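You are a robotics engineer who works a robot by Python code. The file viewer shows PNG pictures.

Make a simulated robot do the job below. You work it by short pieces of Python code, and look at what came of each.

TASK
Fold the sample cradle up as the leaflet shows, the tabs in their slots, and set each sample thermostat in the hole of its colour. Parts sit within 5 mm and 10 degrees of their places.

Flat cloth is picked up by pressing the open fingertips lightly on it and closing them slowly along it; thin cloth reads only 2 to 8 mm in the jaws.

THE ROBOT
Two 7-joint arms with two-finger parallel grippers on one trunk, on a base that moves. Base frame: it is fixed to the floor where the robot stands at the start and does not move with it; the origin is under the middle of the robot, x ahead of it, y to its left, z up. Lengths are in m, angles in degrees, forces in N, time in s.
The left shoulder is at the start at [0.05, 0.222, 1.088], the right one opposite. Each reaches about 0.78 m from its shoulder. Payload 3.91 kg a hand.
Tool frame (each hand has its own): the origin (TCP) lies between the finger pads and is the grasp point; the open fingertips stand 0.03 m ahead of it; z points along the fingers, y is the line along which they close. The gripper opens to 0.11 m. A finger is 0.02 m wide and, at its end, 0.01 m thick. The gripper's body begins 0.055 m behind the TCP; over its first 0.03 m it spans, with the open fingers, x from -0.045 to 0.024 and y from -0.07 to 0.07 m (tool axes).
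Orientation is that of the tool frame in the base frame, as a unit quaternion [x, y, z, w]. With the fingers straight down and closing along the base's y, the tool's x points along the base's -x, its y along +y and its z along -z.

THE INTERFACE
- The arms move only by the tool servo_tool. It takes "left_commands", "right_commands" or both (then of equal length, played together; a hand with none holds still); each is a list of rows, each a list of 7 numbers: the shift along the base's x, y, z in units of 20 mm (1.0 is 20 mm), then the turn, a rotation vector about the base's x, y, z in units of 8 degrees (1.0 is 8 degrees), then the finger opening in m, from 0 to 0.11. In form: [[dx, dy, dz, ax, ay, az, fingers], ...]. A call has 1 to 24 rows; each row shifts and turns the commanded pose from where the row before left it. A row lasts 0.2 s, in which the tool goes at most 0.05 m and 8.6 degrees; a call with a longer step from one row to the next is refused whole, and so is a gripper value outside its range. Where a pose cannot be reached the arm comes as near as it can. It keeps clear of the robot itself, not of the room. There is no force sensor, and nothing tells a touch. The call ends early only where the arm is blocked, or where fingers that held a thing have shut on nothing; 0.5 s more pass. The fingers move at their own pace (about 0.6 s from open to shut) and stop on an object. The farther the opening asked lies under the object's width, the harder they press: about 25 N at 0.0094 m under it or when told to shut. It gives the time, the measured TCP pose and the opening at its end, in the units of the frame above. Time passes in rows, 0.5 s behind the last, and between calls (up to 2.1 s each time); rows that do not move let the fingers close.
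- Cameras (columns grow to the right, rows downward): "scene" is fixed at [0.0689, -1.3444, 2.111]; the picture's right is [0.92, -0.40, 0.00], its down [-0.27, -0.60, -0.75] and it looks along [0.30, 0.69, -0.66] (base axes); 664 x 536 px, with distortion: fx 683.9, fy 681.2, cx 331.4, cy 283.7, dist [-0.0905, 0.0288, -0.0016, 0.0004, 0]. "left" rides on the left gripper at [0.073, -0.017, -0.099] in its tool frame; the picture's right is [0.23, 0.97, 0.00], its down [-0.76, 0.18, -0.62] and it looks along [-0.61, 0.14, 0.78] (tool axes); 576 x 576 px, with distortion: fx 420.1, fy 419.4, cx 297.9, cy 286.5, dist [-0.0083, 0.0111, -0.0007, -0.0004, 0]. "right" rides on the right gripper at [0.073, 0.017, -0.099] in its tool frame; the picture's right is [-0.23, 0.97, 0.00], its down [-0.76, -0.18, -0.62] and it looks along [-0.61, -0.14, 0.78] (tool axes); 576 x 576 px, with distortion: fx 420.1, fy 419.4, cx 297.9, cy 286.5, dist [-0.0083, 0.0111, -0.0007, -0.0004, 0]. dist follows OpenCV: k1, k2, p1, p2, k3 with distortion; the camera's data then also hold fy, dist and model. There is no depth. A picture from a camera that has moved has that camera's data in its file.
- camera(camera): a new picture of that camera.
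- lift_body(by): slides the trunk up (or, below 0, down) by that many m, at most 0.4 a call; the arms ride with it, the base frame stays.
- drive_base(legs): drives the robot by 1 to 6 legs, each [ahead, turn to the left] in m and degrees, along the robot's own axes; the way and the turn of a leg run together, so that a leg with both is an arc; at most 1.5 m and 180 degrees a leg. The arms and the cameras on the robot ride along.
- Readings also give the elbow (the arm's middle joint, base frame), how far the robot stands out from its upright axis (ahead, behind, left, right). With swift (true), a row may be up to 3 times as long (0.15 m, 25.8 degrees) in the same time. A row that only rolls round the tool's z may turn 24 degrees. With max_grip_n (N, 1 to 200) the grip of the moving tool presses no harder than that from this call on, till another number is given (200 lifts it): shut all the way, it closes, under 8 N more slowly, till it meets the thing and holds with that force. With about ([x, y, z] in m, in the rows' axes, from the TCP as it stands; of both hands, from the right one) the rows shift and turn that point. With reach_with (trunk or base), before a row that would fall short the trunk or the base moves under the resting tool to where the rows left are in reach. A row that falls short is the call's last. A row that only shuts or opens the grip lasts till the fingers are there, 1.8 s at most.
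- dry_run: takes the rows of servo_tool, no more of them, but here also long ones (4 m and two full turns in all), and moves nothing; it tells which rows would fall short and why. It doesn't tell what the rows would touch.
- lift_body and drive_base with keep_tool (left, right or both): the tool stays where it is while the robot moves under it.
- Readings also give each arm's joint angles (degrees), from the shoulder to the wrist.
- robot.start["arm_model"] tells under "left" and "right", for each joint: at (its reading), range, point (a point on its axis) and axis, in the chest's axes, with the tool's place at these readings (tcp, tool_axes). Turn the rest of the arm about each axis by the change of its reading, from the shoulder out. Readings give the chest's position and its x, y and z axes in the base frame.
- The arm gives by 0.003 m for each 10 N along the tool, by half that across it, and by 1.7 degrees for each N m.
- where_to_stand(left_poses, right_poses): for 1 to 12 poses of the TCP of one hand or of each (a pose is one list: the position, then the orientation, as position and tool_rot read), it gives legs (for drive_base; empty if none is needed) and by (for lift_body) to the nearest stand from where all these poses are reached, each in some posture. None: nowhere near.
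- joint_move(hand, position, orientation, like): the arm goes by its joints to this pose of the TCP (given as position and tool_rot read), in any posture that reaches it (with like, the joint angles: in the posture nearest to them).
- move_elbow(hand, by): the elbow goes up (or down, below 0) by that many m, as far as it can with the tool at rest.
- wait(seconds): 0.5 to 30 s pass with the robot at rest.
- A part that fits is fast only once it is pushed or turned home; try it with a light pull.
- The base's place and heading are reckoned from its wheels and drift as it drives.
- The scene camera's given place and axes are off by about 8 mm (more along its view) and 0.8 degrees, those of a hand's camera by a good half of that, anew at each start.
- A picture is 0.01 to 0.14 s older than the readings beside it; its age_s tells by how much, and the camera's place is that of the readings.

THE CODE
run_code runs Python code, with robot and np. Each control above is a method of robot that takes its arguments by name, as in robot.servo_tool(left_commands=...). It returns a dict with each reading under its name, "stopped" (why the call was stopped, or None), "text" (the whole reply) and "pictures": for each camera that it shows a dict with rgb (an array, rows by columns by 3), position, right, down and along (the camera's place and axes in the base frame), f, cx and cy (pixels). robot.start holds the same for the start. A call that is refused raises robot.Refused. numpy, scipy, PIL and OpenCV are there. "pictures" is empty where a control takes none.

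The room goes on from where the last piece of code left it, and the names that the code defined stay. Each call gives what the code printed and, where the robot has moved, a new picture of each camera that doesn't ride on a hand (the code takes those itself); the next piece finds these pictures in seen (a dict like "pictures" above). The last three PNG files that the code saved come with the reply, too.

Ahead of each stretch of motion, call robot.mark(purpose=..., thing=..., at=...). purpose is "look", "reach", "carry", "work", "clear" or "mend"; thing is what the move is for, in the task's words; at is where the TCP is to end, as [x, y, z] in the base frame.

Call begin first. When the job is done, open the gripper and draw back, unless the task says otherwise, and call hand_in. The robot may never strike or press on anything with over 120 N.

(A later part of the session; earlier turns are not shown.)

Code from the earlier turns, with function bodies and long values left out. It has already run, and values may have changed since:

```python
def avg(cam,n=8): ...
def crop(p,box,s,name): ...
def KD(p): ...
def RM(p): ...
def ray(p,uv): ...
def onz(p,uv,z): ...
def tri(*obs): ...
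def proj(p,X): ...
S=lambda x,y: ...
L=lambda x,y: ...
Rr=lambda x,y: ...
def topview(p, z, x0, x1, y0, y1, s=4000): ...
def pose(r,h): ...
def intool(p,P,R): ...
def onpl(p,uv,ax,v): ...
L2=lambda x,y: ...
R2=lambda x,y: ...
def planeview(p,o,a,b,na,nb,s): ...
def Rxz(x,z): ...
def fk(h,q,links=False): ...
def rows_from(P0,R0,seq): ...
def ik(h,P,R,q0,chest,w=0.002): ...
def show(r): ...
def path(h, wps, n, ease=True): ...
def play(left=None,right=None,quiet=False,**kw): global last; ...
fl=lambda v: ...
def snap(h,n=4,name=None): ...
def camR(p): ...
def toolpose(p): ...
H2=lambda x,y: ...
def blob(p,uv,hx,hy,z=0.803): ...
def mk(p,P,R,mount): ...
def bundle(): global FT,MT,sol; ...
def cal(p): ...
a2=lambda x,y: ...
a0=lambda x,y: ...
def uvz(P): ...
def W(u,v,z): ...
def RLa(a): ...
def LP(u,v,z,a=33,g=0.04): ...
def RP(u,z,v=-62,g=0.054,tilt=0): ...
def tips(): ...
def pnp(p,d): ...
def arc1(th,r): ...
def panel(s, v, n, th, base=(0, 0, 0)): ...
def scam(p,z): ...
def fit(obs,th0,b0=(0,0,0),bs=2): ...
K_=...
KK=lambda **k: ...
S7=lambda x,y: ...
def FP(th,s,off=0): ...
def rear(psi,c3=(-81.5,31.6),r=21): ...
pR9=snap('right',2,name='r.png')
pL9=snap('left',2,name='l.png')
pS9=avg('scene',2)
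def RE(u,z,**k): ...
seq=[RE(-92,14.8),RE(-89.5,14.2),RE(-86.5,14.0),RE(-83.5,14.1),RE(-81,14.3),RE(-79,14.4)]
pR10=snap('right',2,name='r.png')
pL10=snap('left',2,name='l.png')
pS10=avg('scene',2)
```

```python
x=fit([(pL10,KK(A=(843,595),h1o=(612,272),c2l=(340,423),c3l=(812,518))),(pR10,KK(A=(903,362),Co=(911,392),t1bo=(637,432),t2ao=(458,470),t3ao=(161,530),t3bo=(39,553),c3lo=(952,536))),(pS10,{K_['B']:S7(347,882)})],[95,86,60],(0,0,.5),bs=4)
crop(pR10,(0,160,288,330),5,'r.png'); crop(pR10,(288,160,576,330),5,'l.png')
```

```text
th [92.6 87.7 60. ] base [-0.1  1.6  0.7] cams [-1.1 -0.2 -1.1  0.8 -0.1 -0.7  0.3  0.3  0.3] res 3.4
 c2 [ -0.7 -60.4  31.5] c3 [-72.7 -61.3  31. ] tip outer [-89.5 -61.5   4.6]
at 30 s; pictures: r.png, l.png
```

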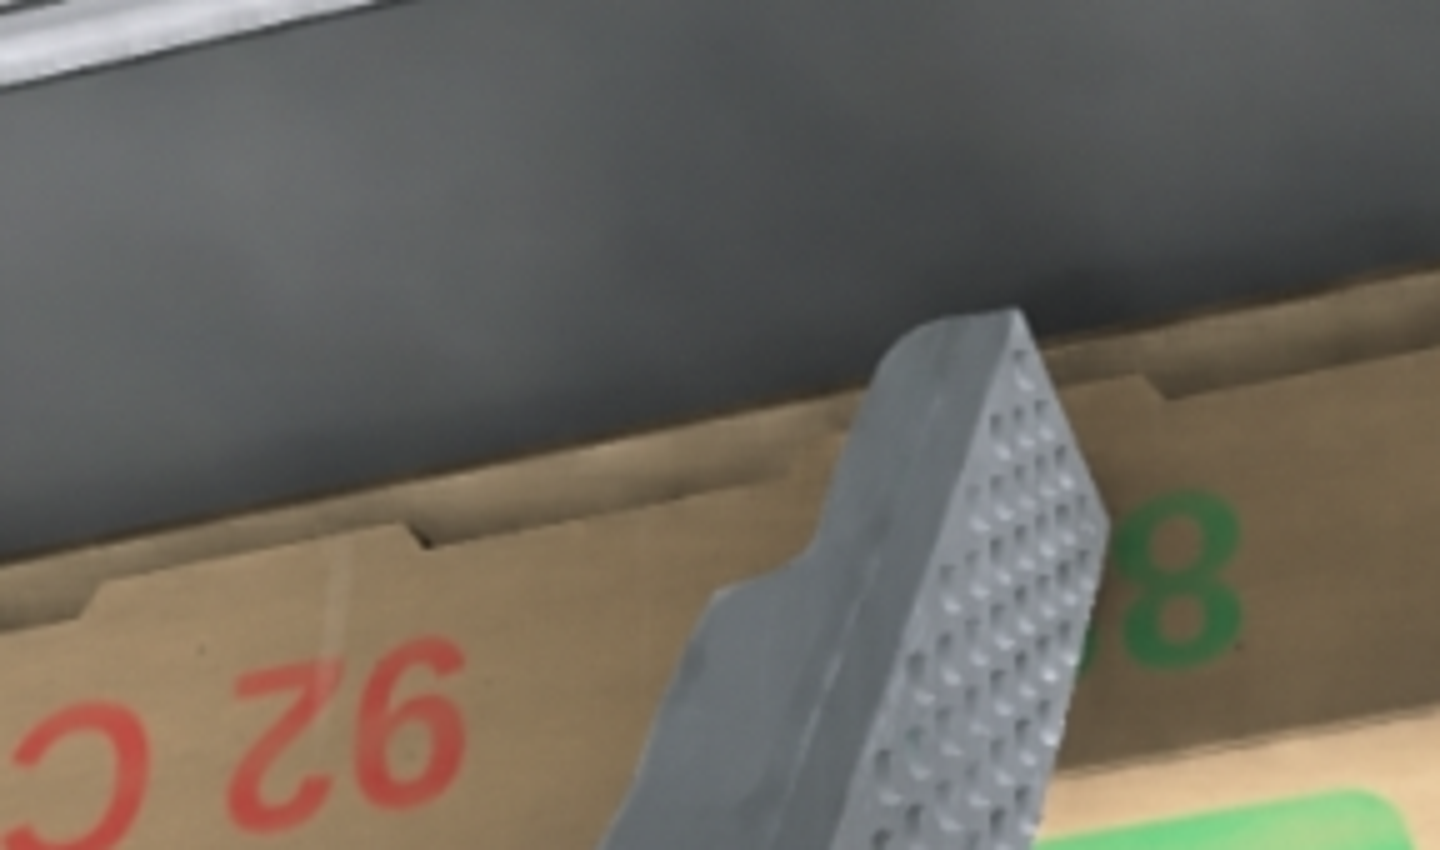

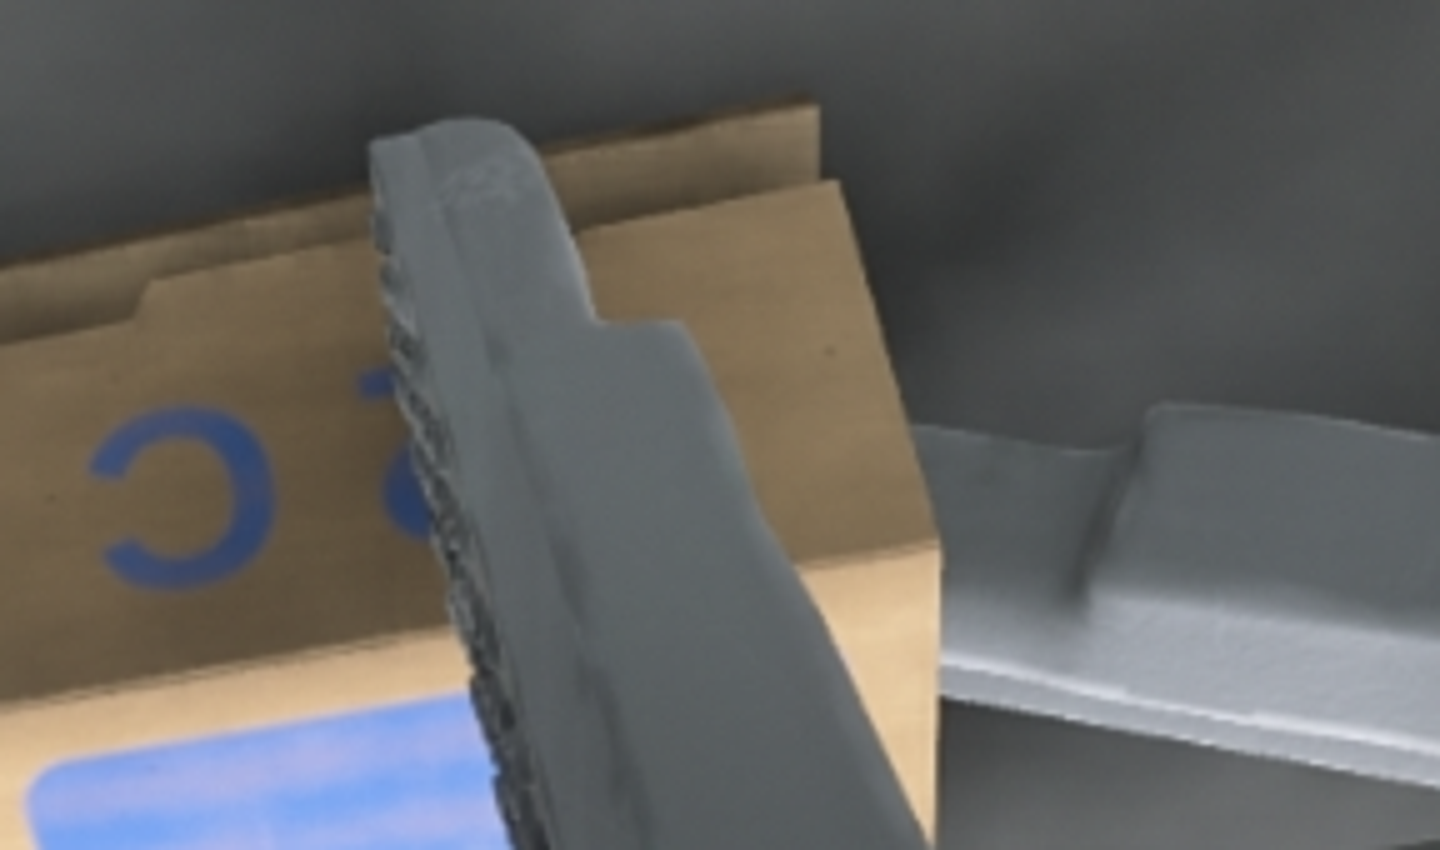

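```python
seq=[RE(-78.3,14.8),RE(-76.5,15.2),RE(-74.3,15.4),RE(-72,15.5),RE(-70,15.5),RE(-69,15.5)]
l=LP(-38.5,-4.5,-4)
robot.mark(purpose='work',thing='sample cradle, fold 3',at=fl(seq[-1][0]))
r=play(right=seq,left=[l]*6)
pR11=snap('right',2,name='r.png'); pL11=snap('left',2,name='l.png'); tips()
pS11=avg('scene',2); crop(pS11,(255,215,405,365),7,'a.png')
```

```text
stopped None t 31.7 base [0.1725, 0.0025, -0.4]
left [0.5313 0.0552 0.8265] err mm [ 1.  -0.5  5.7] deg [-1.1 -0.3  0.6] g 0.0394 [59.4, 56.7, -87.2, 118.3, -74.3, 28.3, -50.0] [0.3828, 0.4573, 0.9934]
right [ 0.4895 -0.0242  0.8479] err mm [-5.2 -0.3  2.9] deg [0.1 0.9 0.9] g 0.0542 [83.5, 21.2, -93.7, 117.8, -97.2, 87.5, -87.5] [0.5078, -0.3084, 1.0508]
L tips [array([-12.5,  -5.3,   2.1]), array([-61.9,  -5.8,   2. ])]
R front edges [array([-94.2, -94.1,  17.9]), array([-95.2, -29.9,  18. ])]
at 32 s; pictures: scene, r.png, l.png, a.png
```

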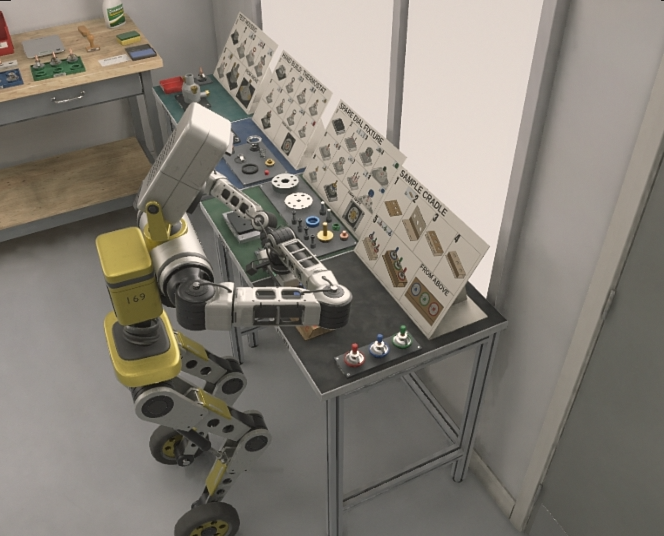

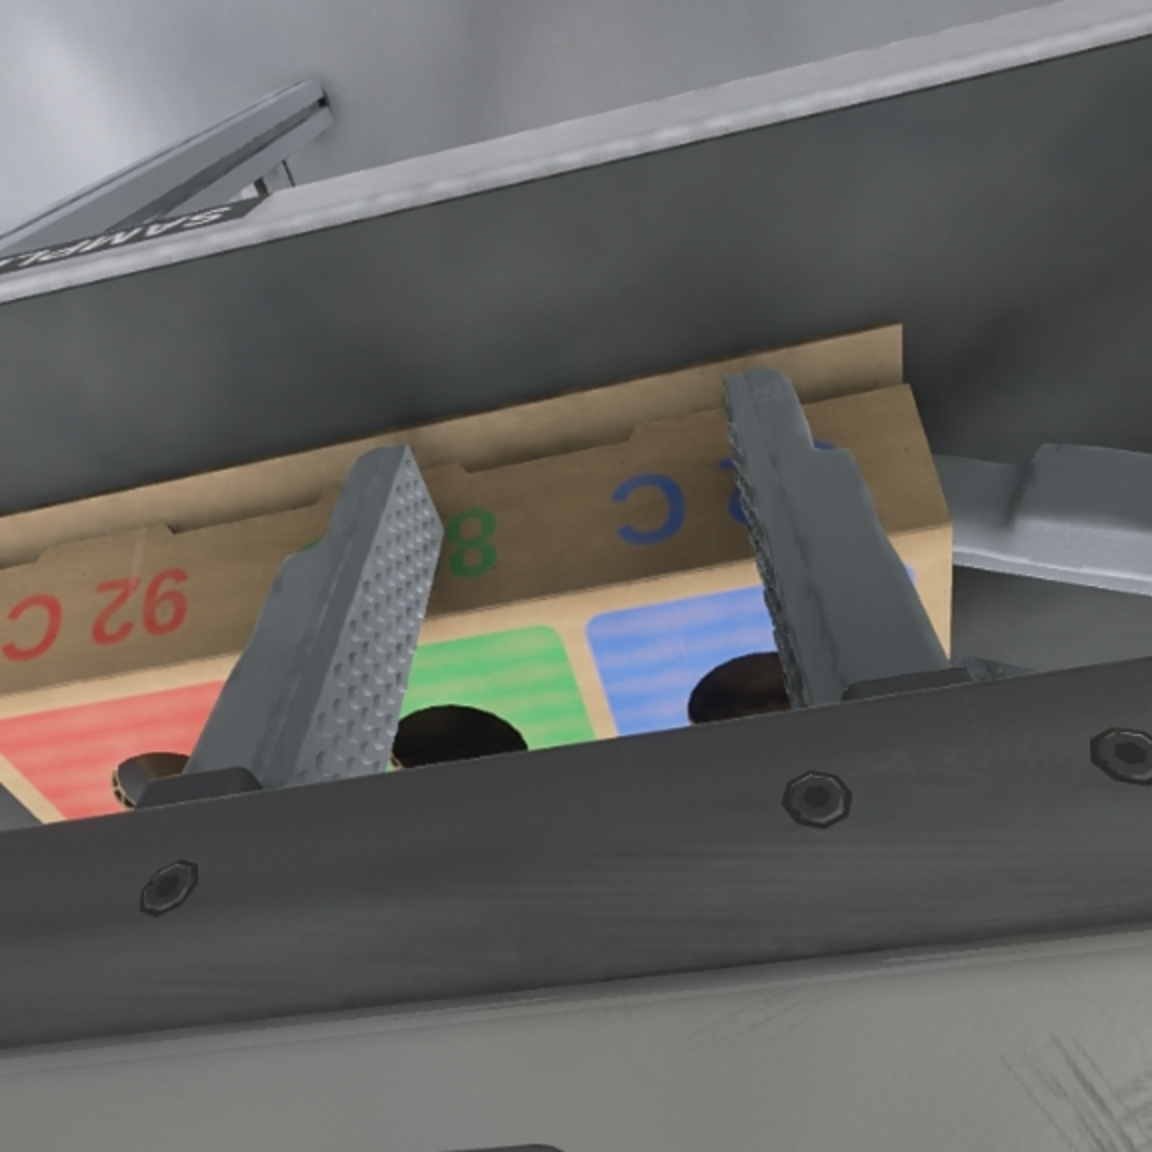

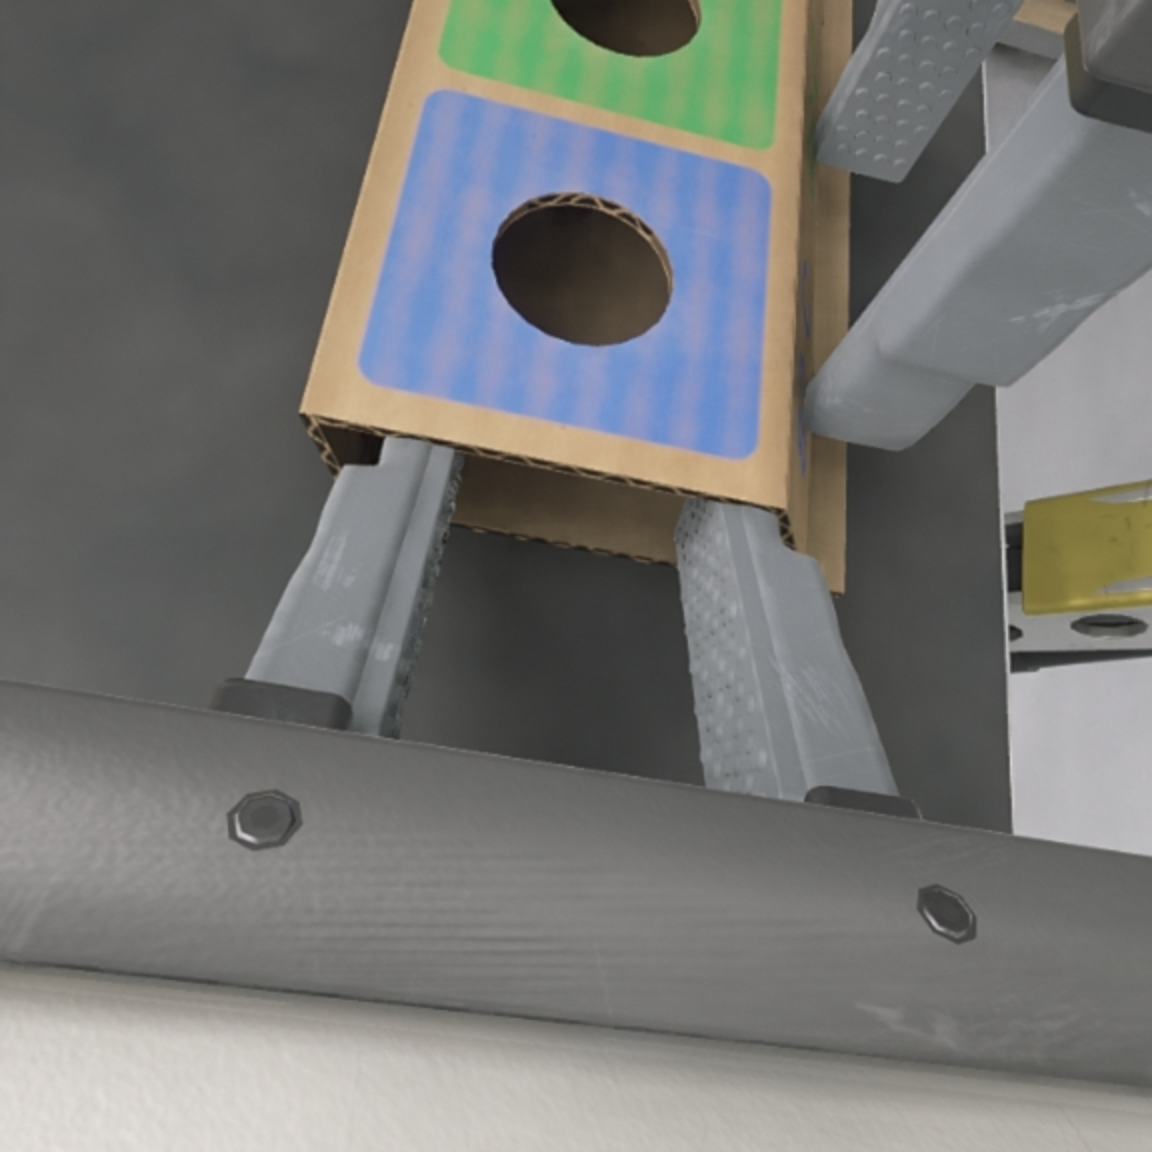

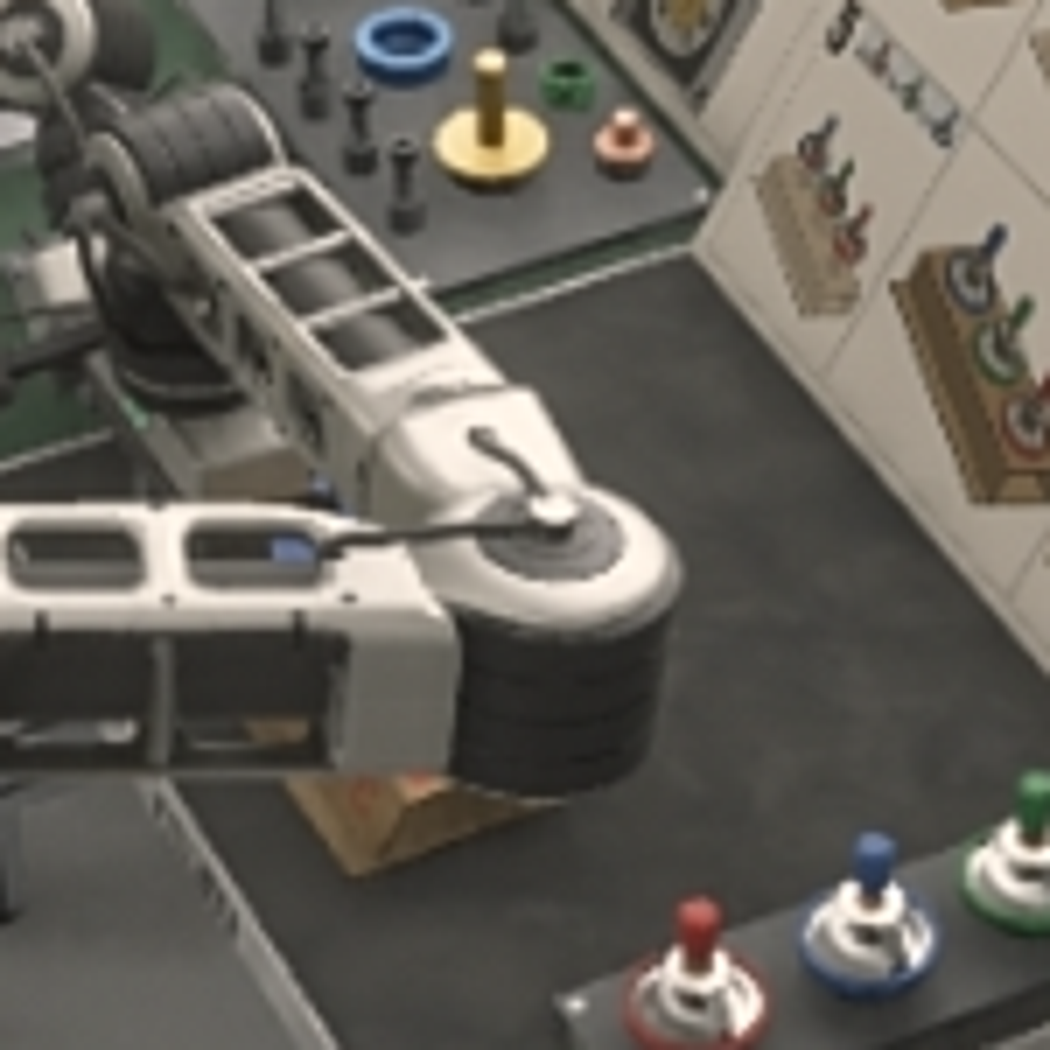

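```python
x=fit([(pL11,KK(A=(845,592),h1o=(582,266),c2l=(307,416),c3l=(784,511))),(pR11,KK(A=(902,323),Co=(907,383),t1bo=(636,425),t2ao=(459,464),t3ao=(163,523),t3bo=(45,548),c3lo=(951,521))),(pS11,{K_['B']:S7(355,878)})],[82,96,60],(0,0,.5),bs=4)
print(uvz(panel(-72.1,-62,1.5,x[:3],x[3:6])),uvz(panel(133.2,-62,1.5,x[:3],x[3:6])))
```

```text
th [83.1 97.4 63. ] base [0.8 1.  1.2] cams [-1.  -0.3 -0.8  0.8  0.3 -1.1  0.1 -0.   0. ] res 3.8
 c2 [  5.6 -60.9  31.3] c3 [-66.3 -62.4  30.6] tip outer [-81.6 -62.8   3.3]
[-70.0241 -62.519    3.    ] [-78.8951 -62.705    1.9942]
at 32 s; pictures: none, as the robot has not moved
```

```python
seq=[RE(-71.5,13.5),RE(-74.5,10.3),RE(-77,7.3),RE(-77,6.5),RE(-75.5,6.5),RE(-73.5,6.6),RE(-71.5,6.7)]
robot.mark(purpose='work',thing='sample cradle, tabs into slots',at=fl(seq[-1][0]))
r=play(right=seq)
pR12=snap('right',2,name='r.png'); pL12=snap('left',2,name='l.png'); tips()
pS12=avg('scene',2); crop(pS12,(255,215,405,365),7,'a.png')
```

```text
stopped None t 33.5 base [0.1726, 0.0026, -0.4]
left [0.5318 0.0554 0.8266] err mm [ 1.5 -0.3  5.8] deg [-0.9 -0.2  0.5] g 0.0394 [59.5, 56.7, -87.2, 118.3, -74.3, 28.5, -50.1] [0.3828, 0.4573, 0.9934]
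right [ 0.4867 -0.0236  0.8363] err mm [-5.5  0.5  0.1] deg [-0.   0.9  1. ] g 0.0544 [82.5, 21.2, -94.8, 118.0, -98.7, 86.7, -87.4] [0.5061, -0.3116, 1.0472]
L tips [array([-12.1,  -5.1,   2.2]), array([-61.5,  -5.5,   2. ])]
R front edges [array([-96.9, -93.5,   6.3]), array([-98. , -29.2,   6.4])]
at 33 s; pictures: scene, r.png, l.png, a.png
```

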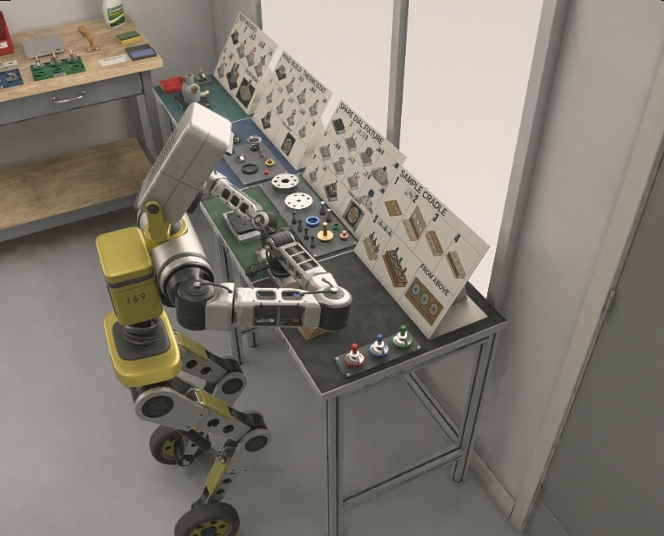

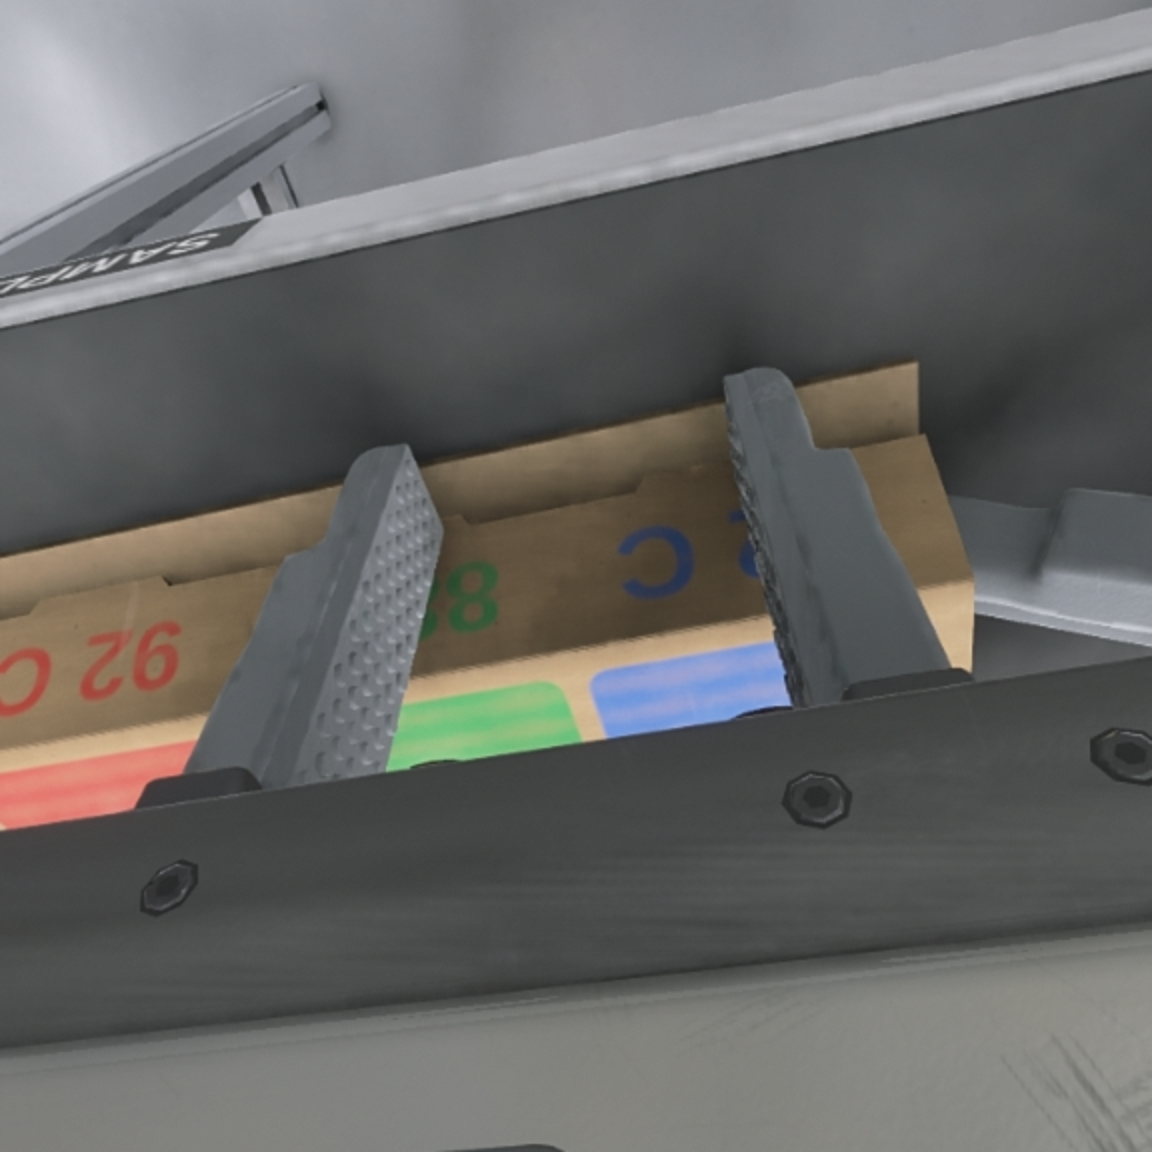

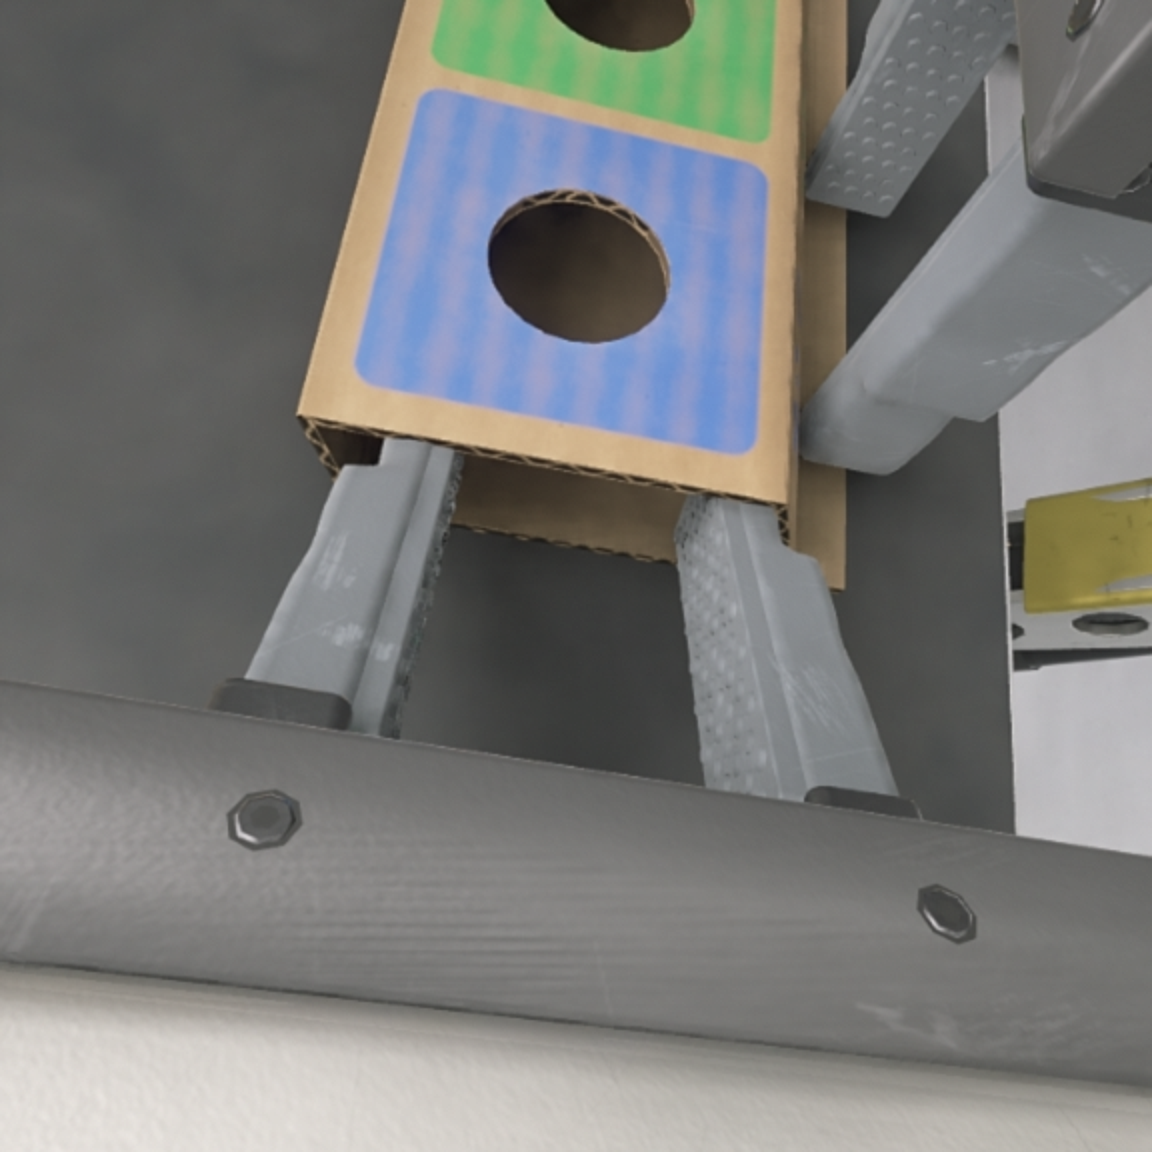

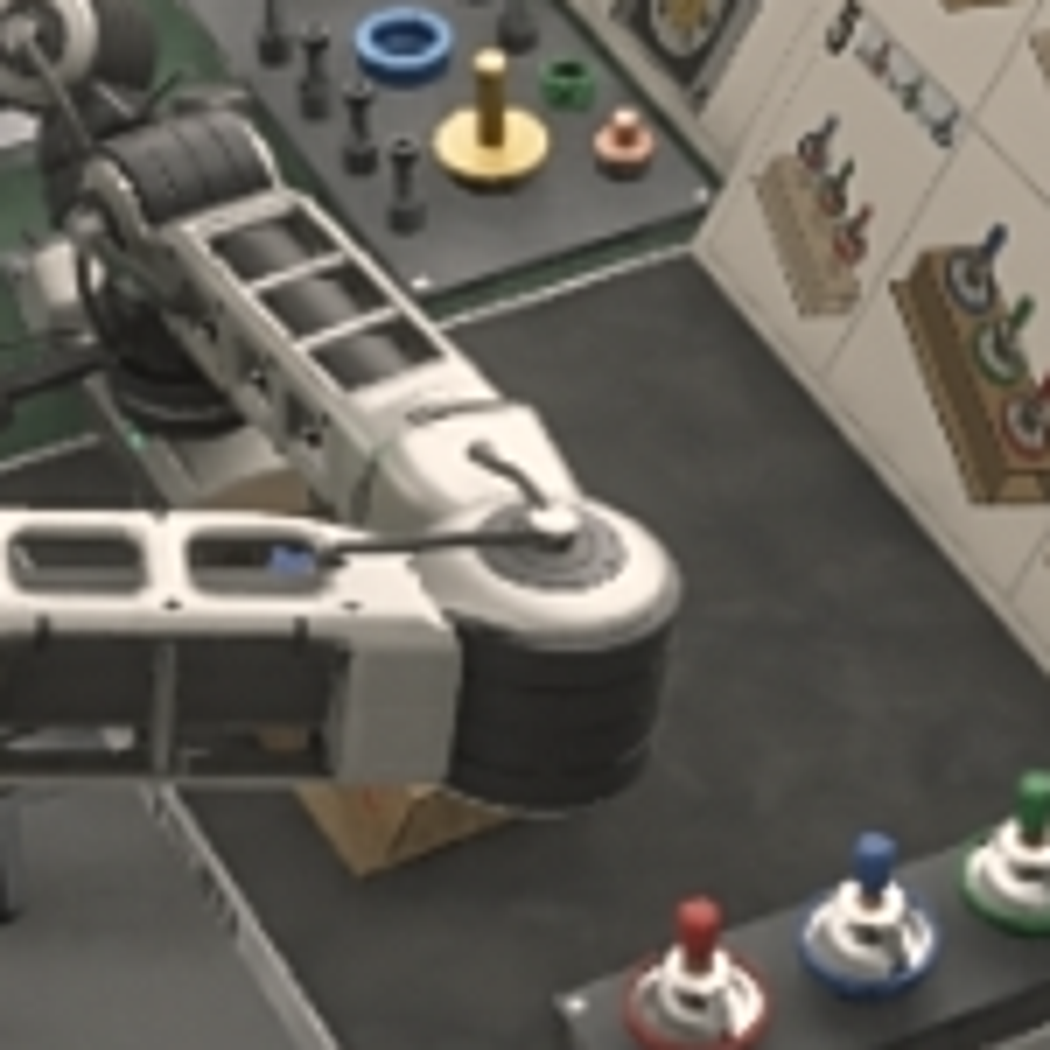

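```python
x=fit([(pL12,KK(A=(845,588),h1o=(578,263),c2l=(304,418),c3l=(781,506))),(pR12,KK(A=(918,361),Co=(925,433),t1bo=(644,478),t2ao=(460,516),t3ao=(160,576),t3bo=(39,600),c3lo=(974,576))),(pS12,{K_['B']:S7(360,877)})],[82,96,68],(0,0,.5),bs=4)
print(uvz(panel(-72.1,-62,1.5,x[:3],x[3:6])),uvz(panel(133.2,-62,1.5,x[:3],x[3:6])))
def bright(p,box,s,name,g=1.8):
    q=dict(p); q['rgb']=np.clip(p['rgb']*g,0,255).astype(np.uint8); crop(q,box,s,name)
bright(pR12,(0,170,288,340),5,'r.png'); bright(pR12,(288,160,576,330),5,'l.png')
```

```text
th [82.1 97.9 68. ] base [1.  1.9 1.8] cams [-1.2  0.3 -0.5  1.  -0.4 -1.7  0.2  0.   0.1] res 3.3
 c2 [  7.  -60.   31.2] c3 [-64.9 -62.2  31.2] tip outer [-78.  -62.6   2.8]
[-69.1529 -62.3353   3.    ] [-75.2164 -62.5216   1.6953]
at 33 s; pictures: r.png, l.png
```

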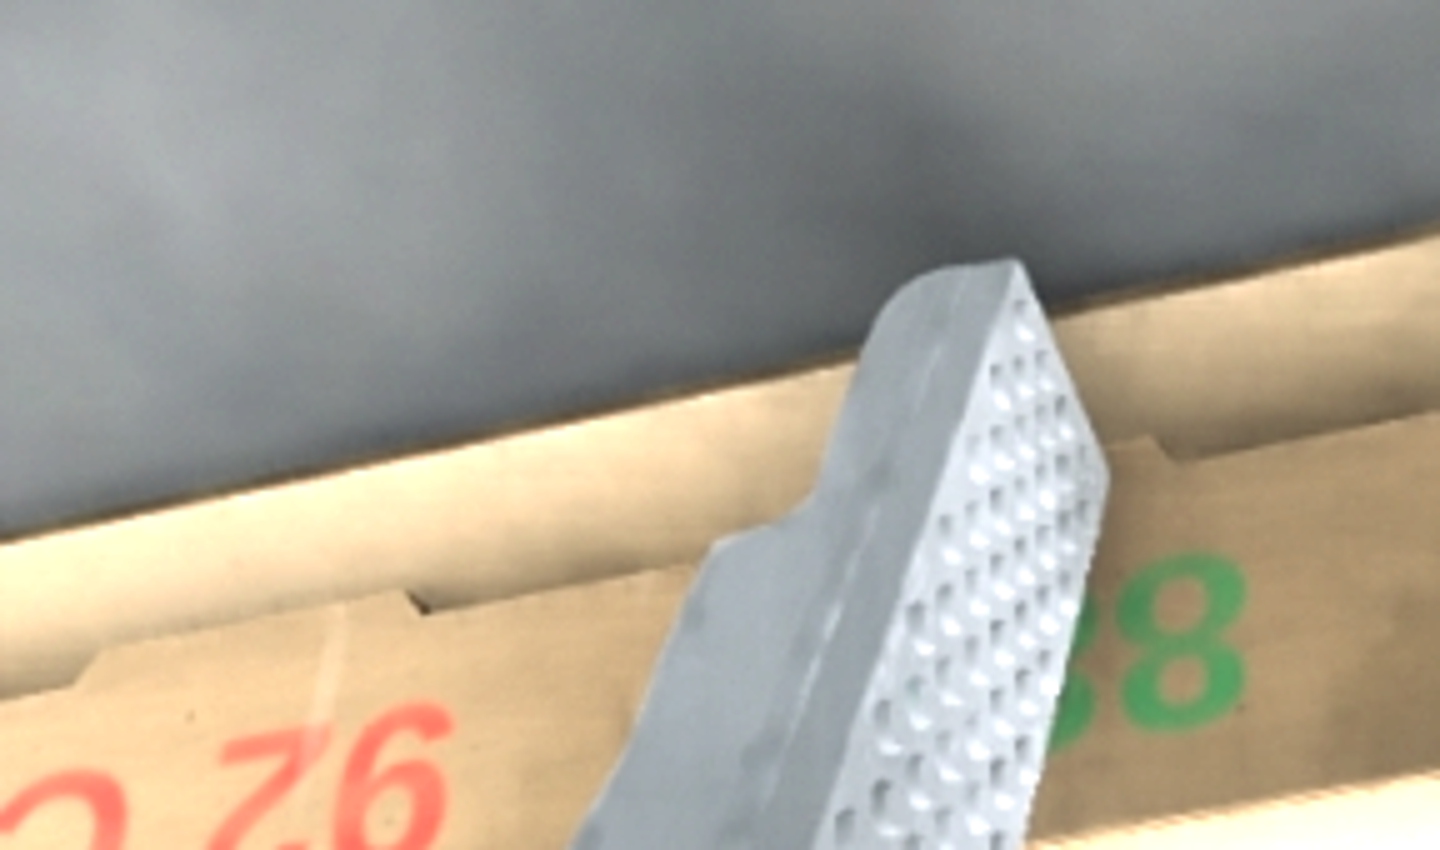

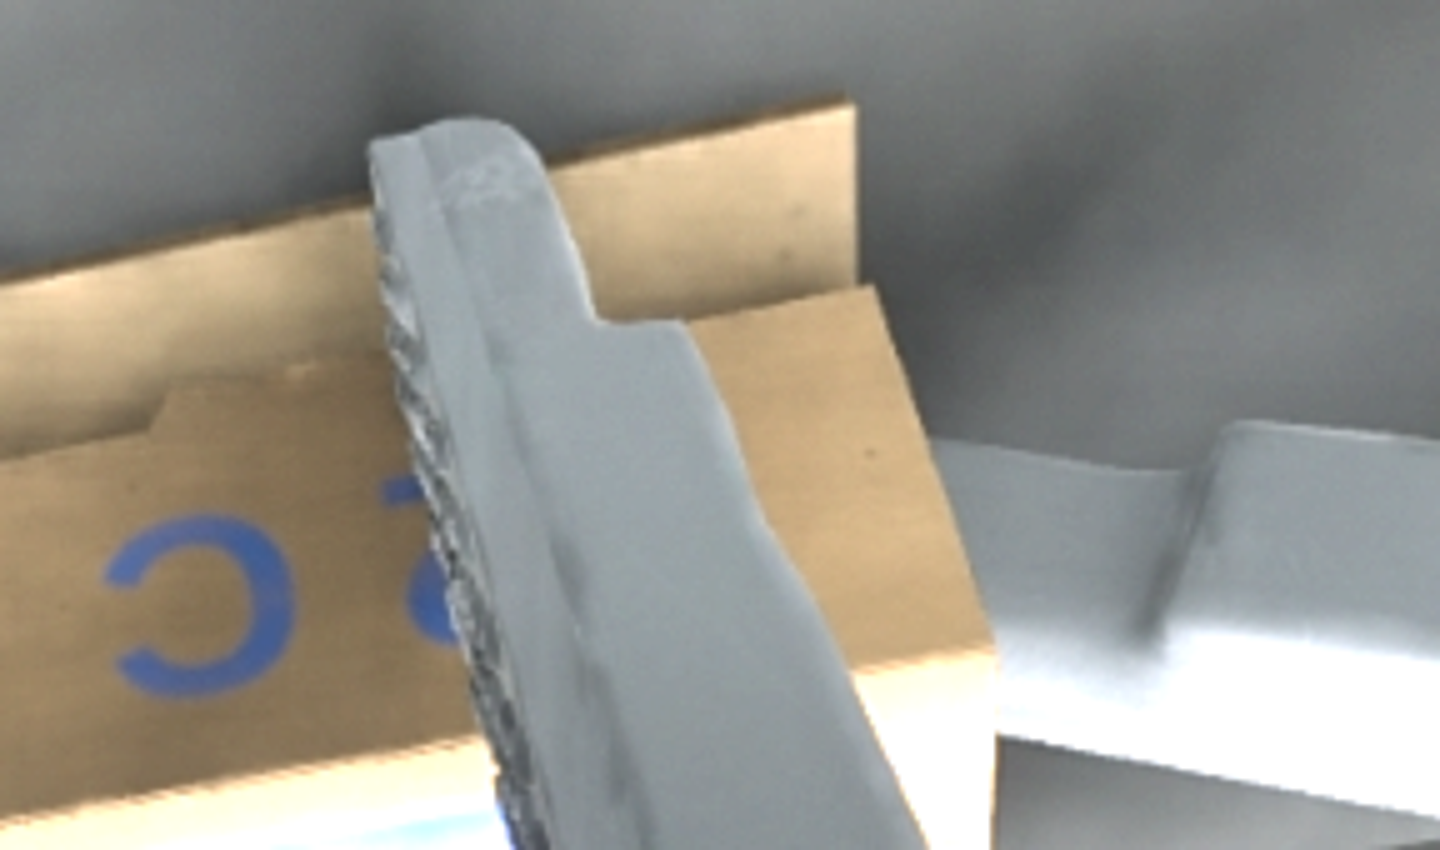

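```python
seq=[RE(-70,7.1),RE(-68,7.5),RE(-66,7.7),RE(-64.5,7.7)]
robot.mark(purpose='work',thing='sample cradle, tabs into slots',at=fl(seq[-1][0]))
r=play(right=seq)
pR13=snap('right',2,name='r.png'); pL13=snap('left',2,name='l.png'); tips()
pS13=avg('scene',2); crop(pS13,(255,215,405,365),7,'a.png')
```

```text
stopped None t 34.6 base [0.1726, 0.0026, -0.4]
left [0.5338 0.0556 0.8265] err mm [ 3.5 -0.1  5.7] deg [-1.  -0.3  0.4] g 0.0388 [59.6, 56.8, -87.3, 118.4, -74.5, 28.5, -49.9] [0.3808, 0.4573, 0.9955]
right [ 0.495  -0.0245  0.8369] err mm [-4.2 -0.9 -0.3] deg [-0.1  0.9  1. ] g 0.0544 [82.7, 21.2, -94.6, 116.4, -98.4, 86.7, -89.0] [0.509, -0.3108, 1.0477]
L tips [array([-10.3,  -5.1,   2.1]), array([-59.1,  -5.4,   1.9])]
R front edges [array([-88.7, -95. ,   7. ]), array([-89.8, -30.6,   6.9])]
at 35 s; pictures: scene, r.png, l.png, a.png
```

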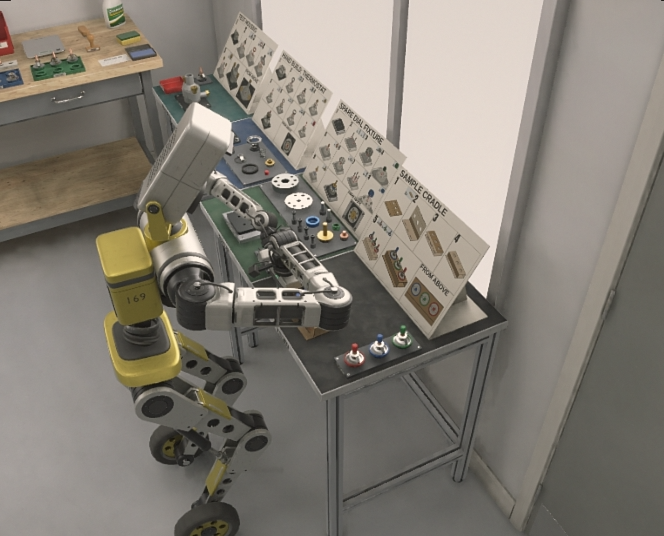

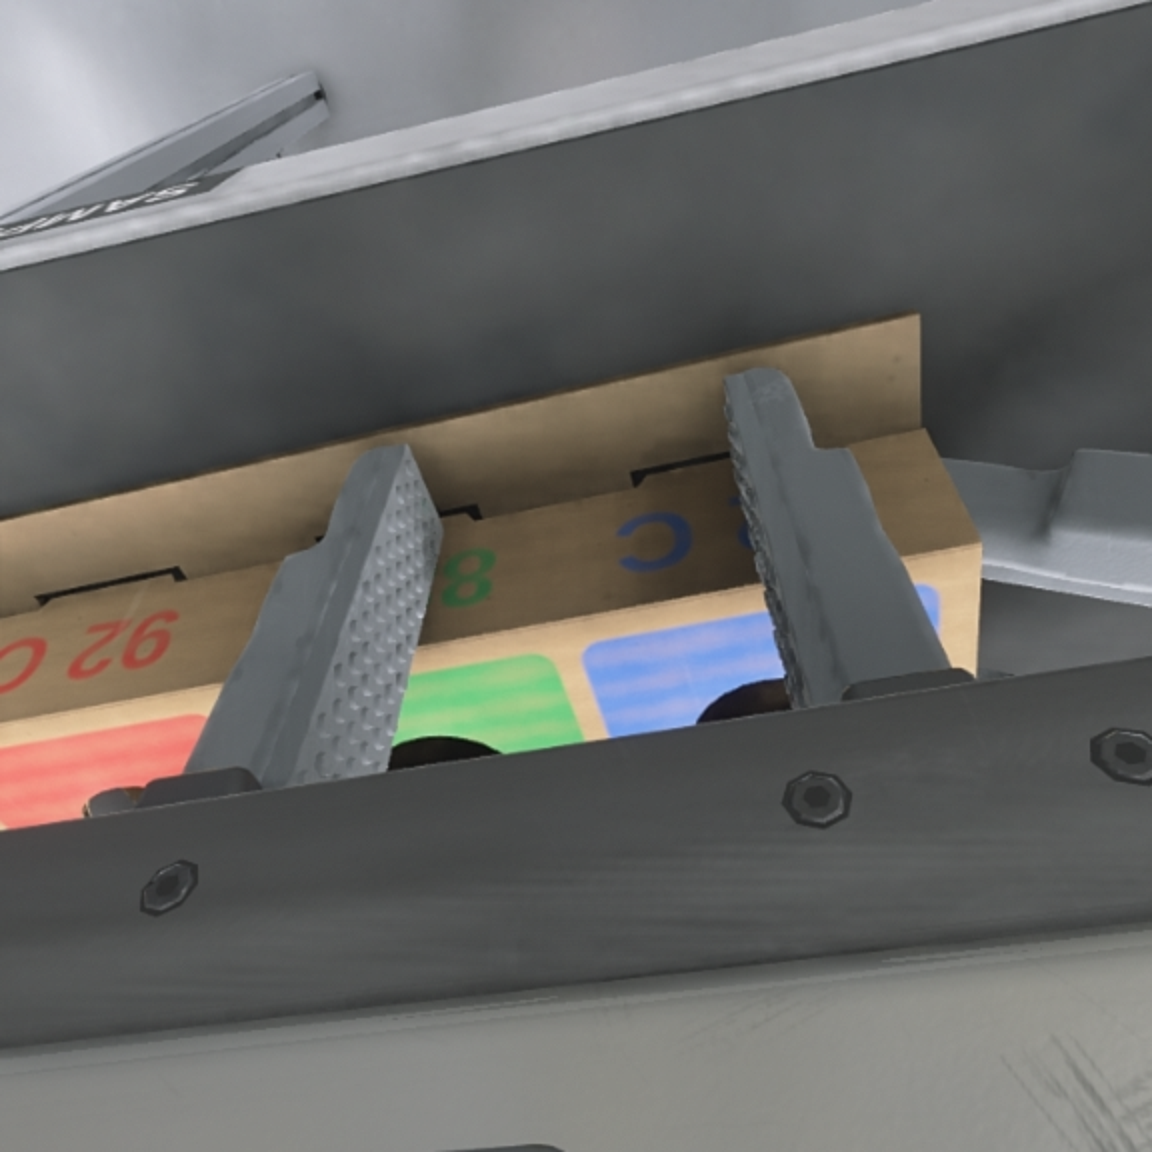

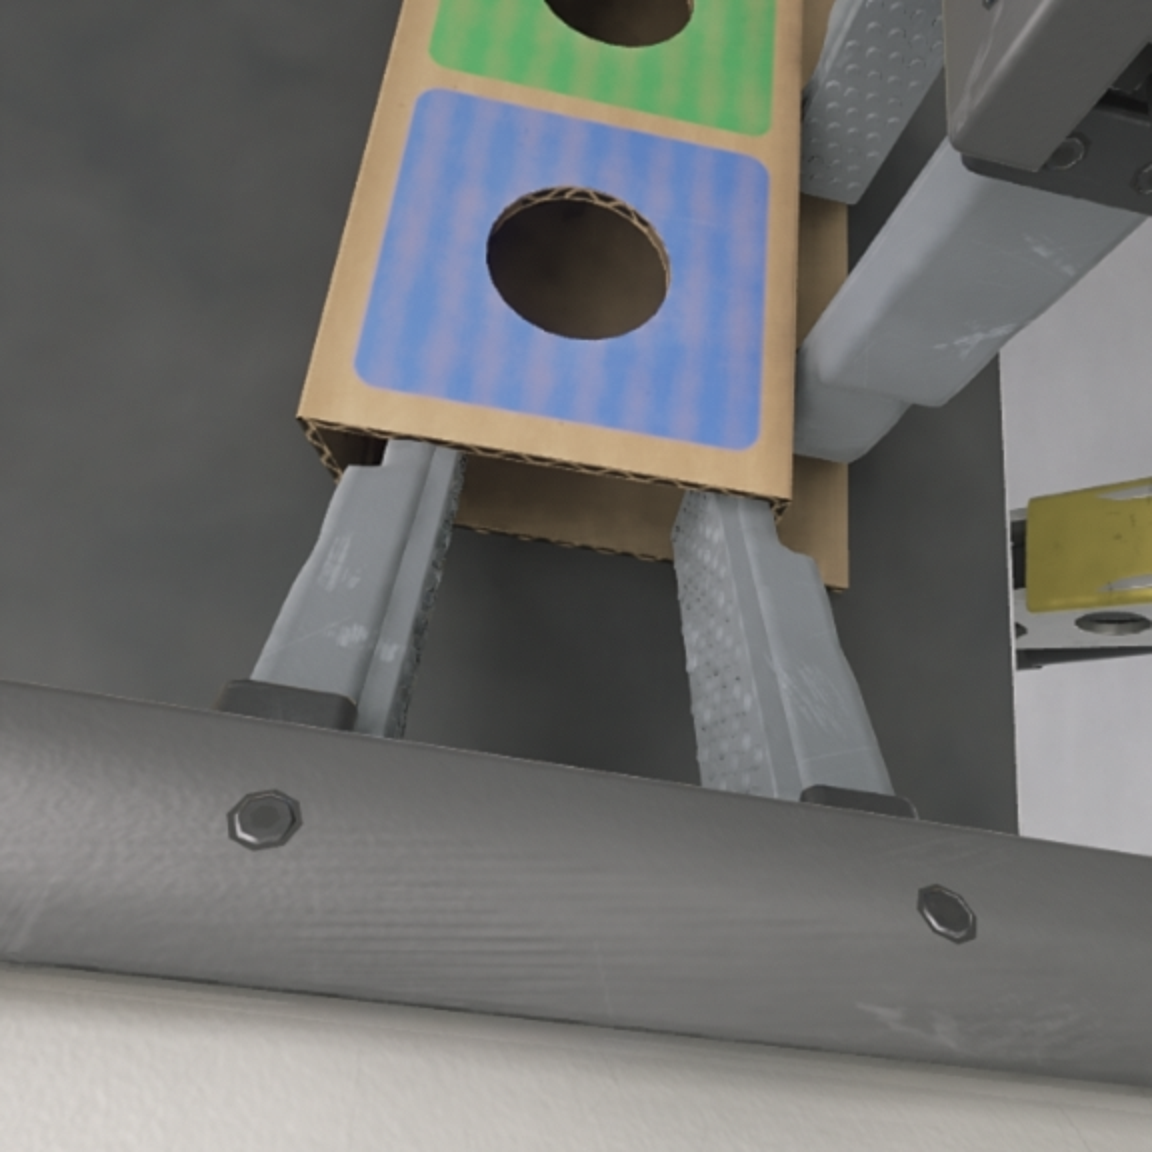

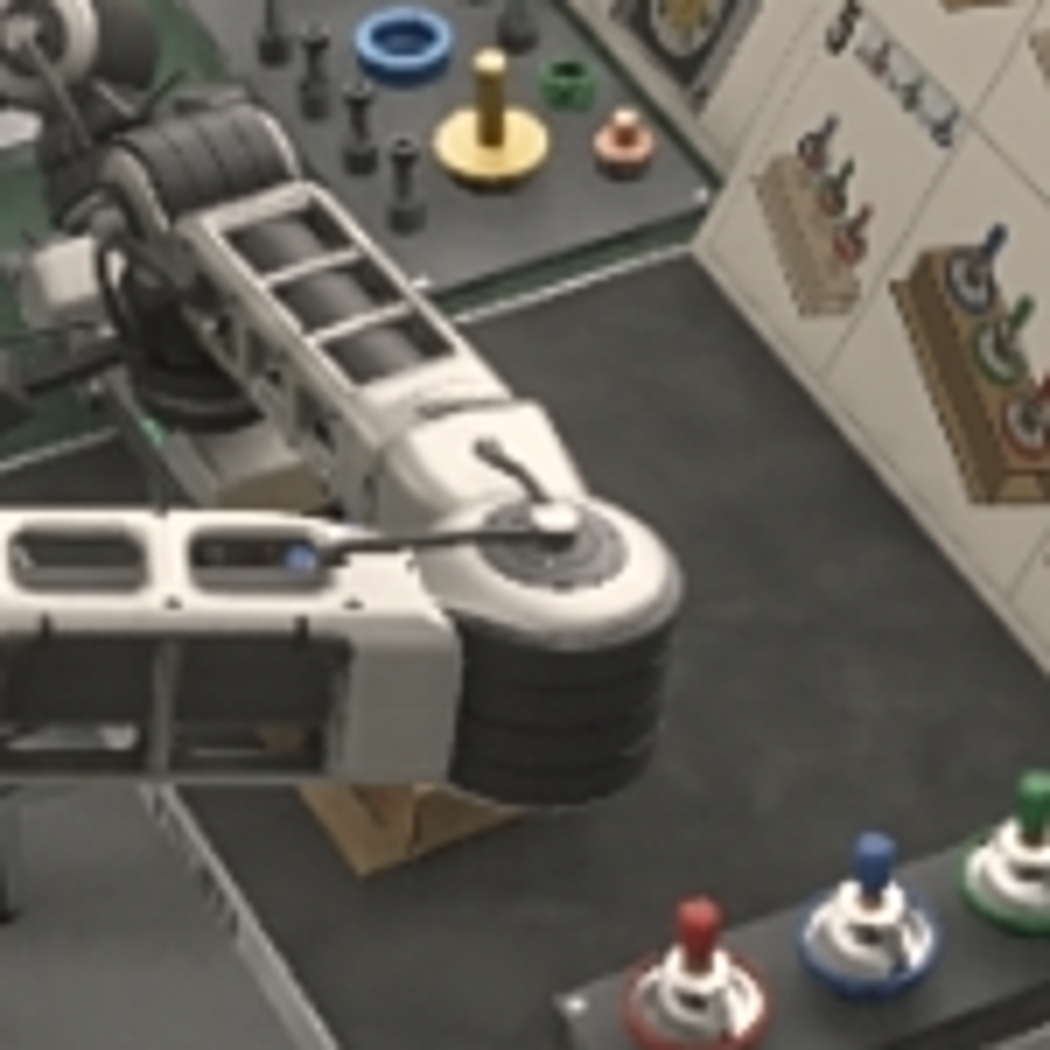

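```python
bright(pR13,(0,170,288,340),5,'r.png'); bright(pR13,(288,140,576,310),5,'l.png')
x=fit([(pL13,KK(A=(848,587),h1o=(578,259),c2l=(304,421),c3l=(785,502))),(pR13,KK(A=(920,313),Co=(926,427),t1bo=(644,476),t2ao=(464,513),t3ao=(169,574),t3bo=(51,599),c3lo=(981,543))),(pS13,{K_['B']:S7(361,877)})],[82,96,85],(0,0,.5),bs=4)
print(uvz(panel(-72.1,-62,1.5,x[:3],x[3:6])),uvz(panel(133.2,-62,1.5,x[:3],x[3:6])))
```

```text
th [81.1 97.8 84.7] base [0.9 1.6 2. ] cams [-1.5 -0.4 -0.8  1.1  0.4 -1.   0.3 -0.1  0.1] res 2.4
 c2 [  7.7 -60.2  31.1] c3 [-64.3 -62.8  32.5] tip outer [-69.2 -63.    1.7]
[-69.0011 -62.9559   3.    ] [-66.2476 -62.8582   1.3655]
at 35 s; pictures: r.png, l.png
```

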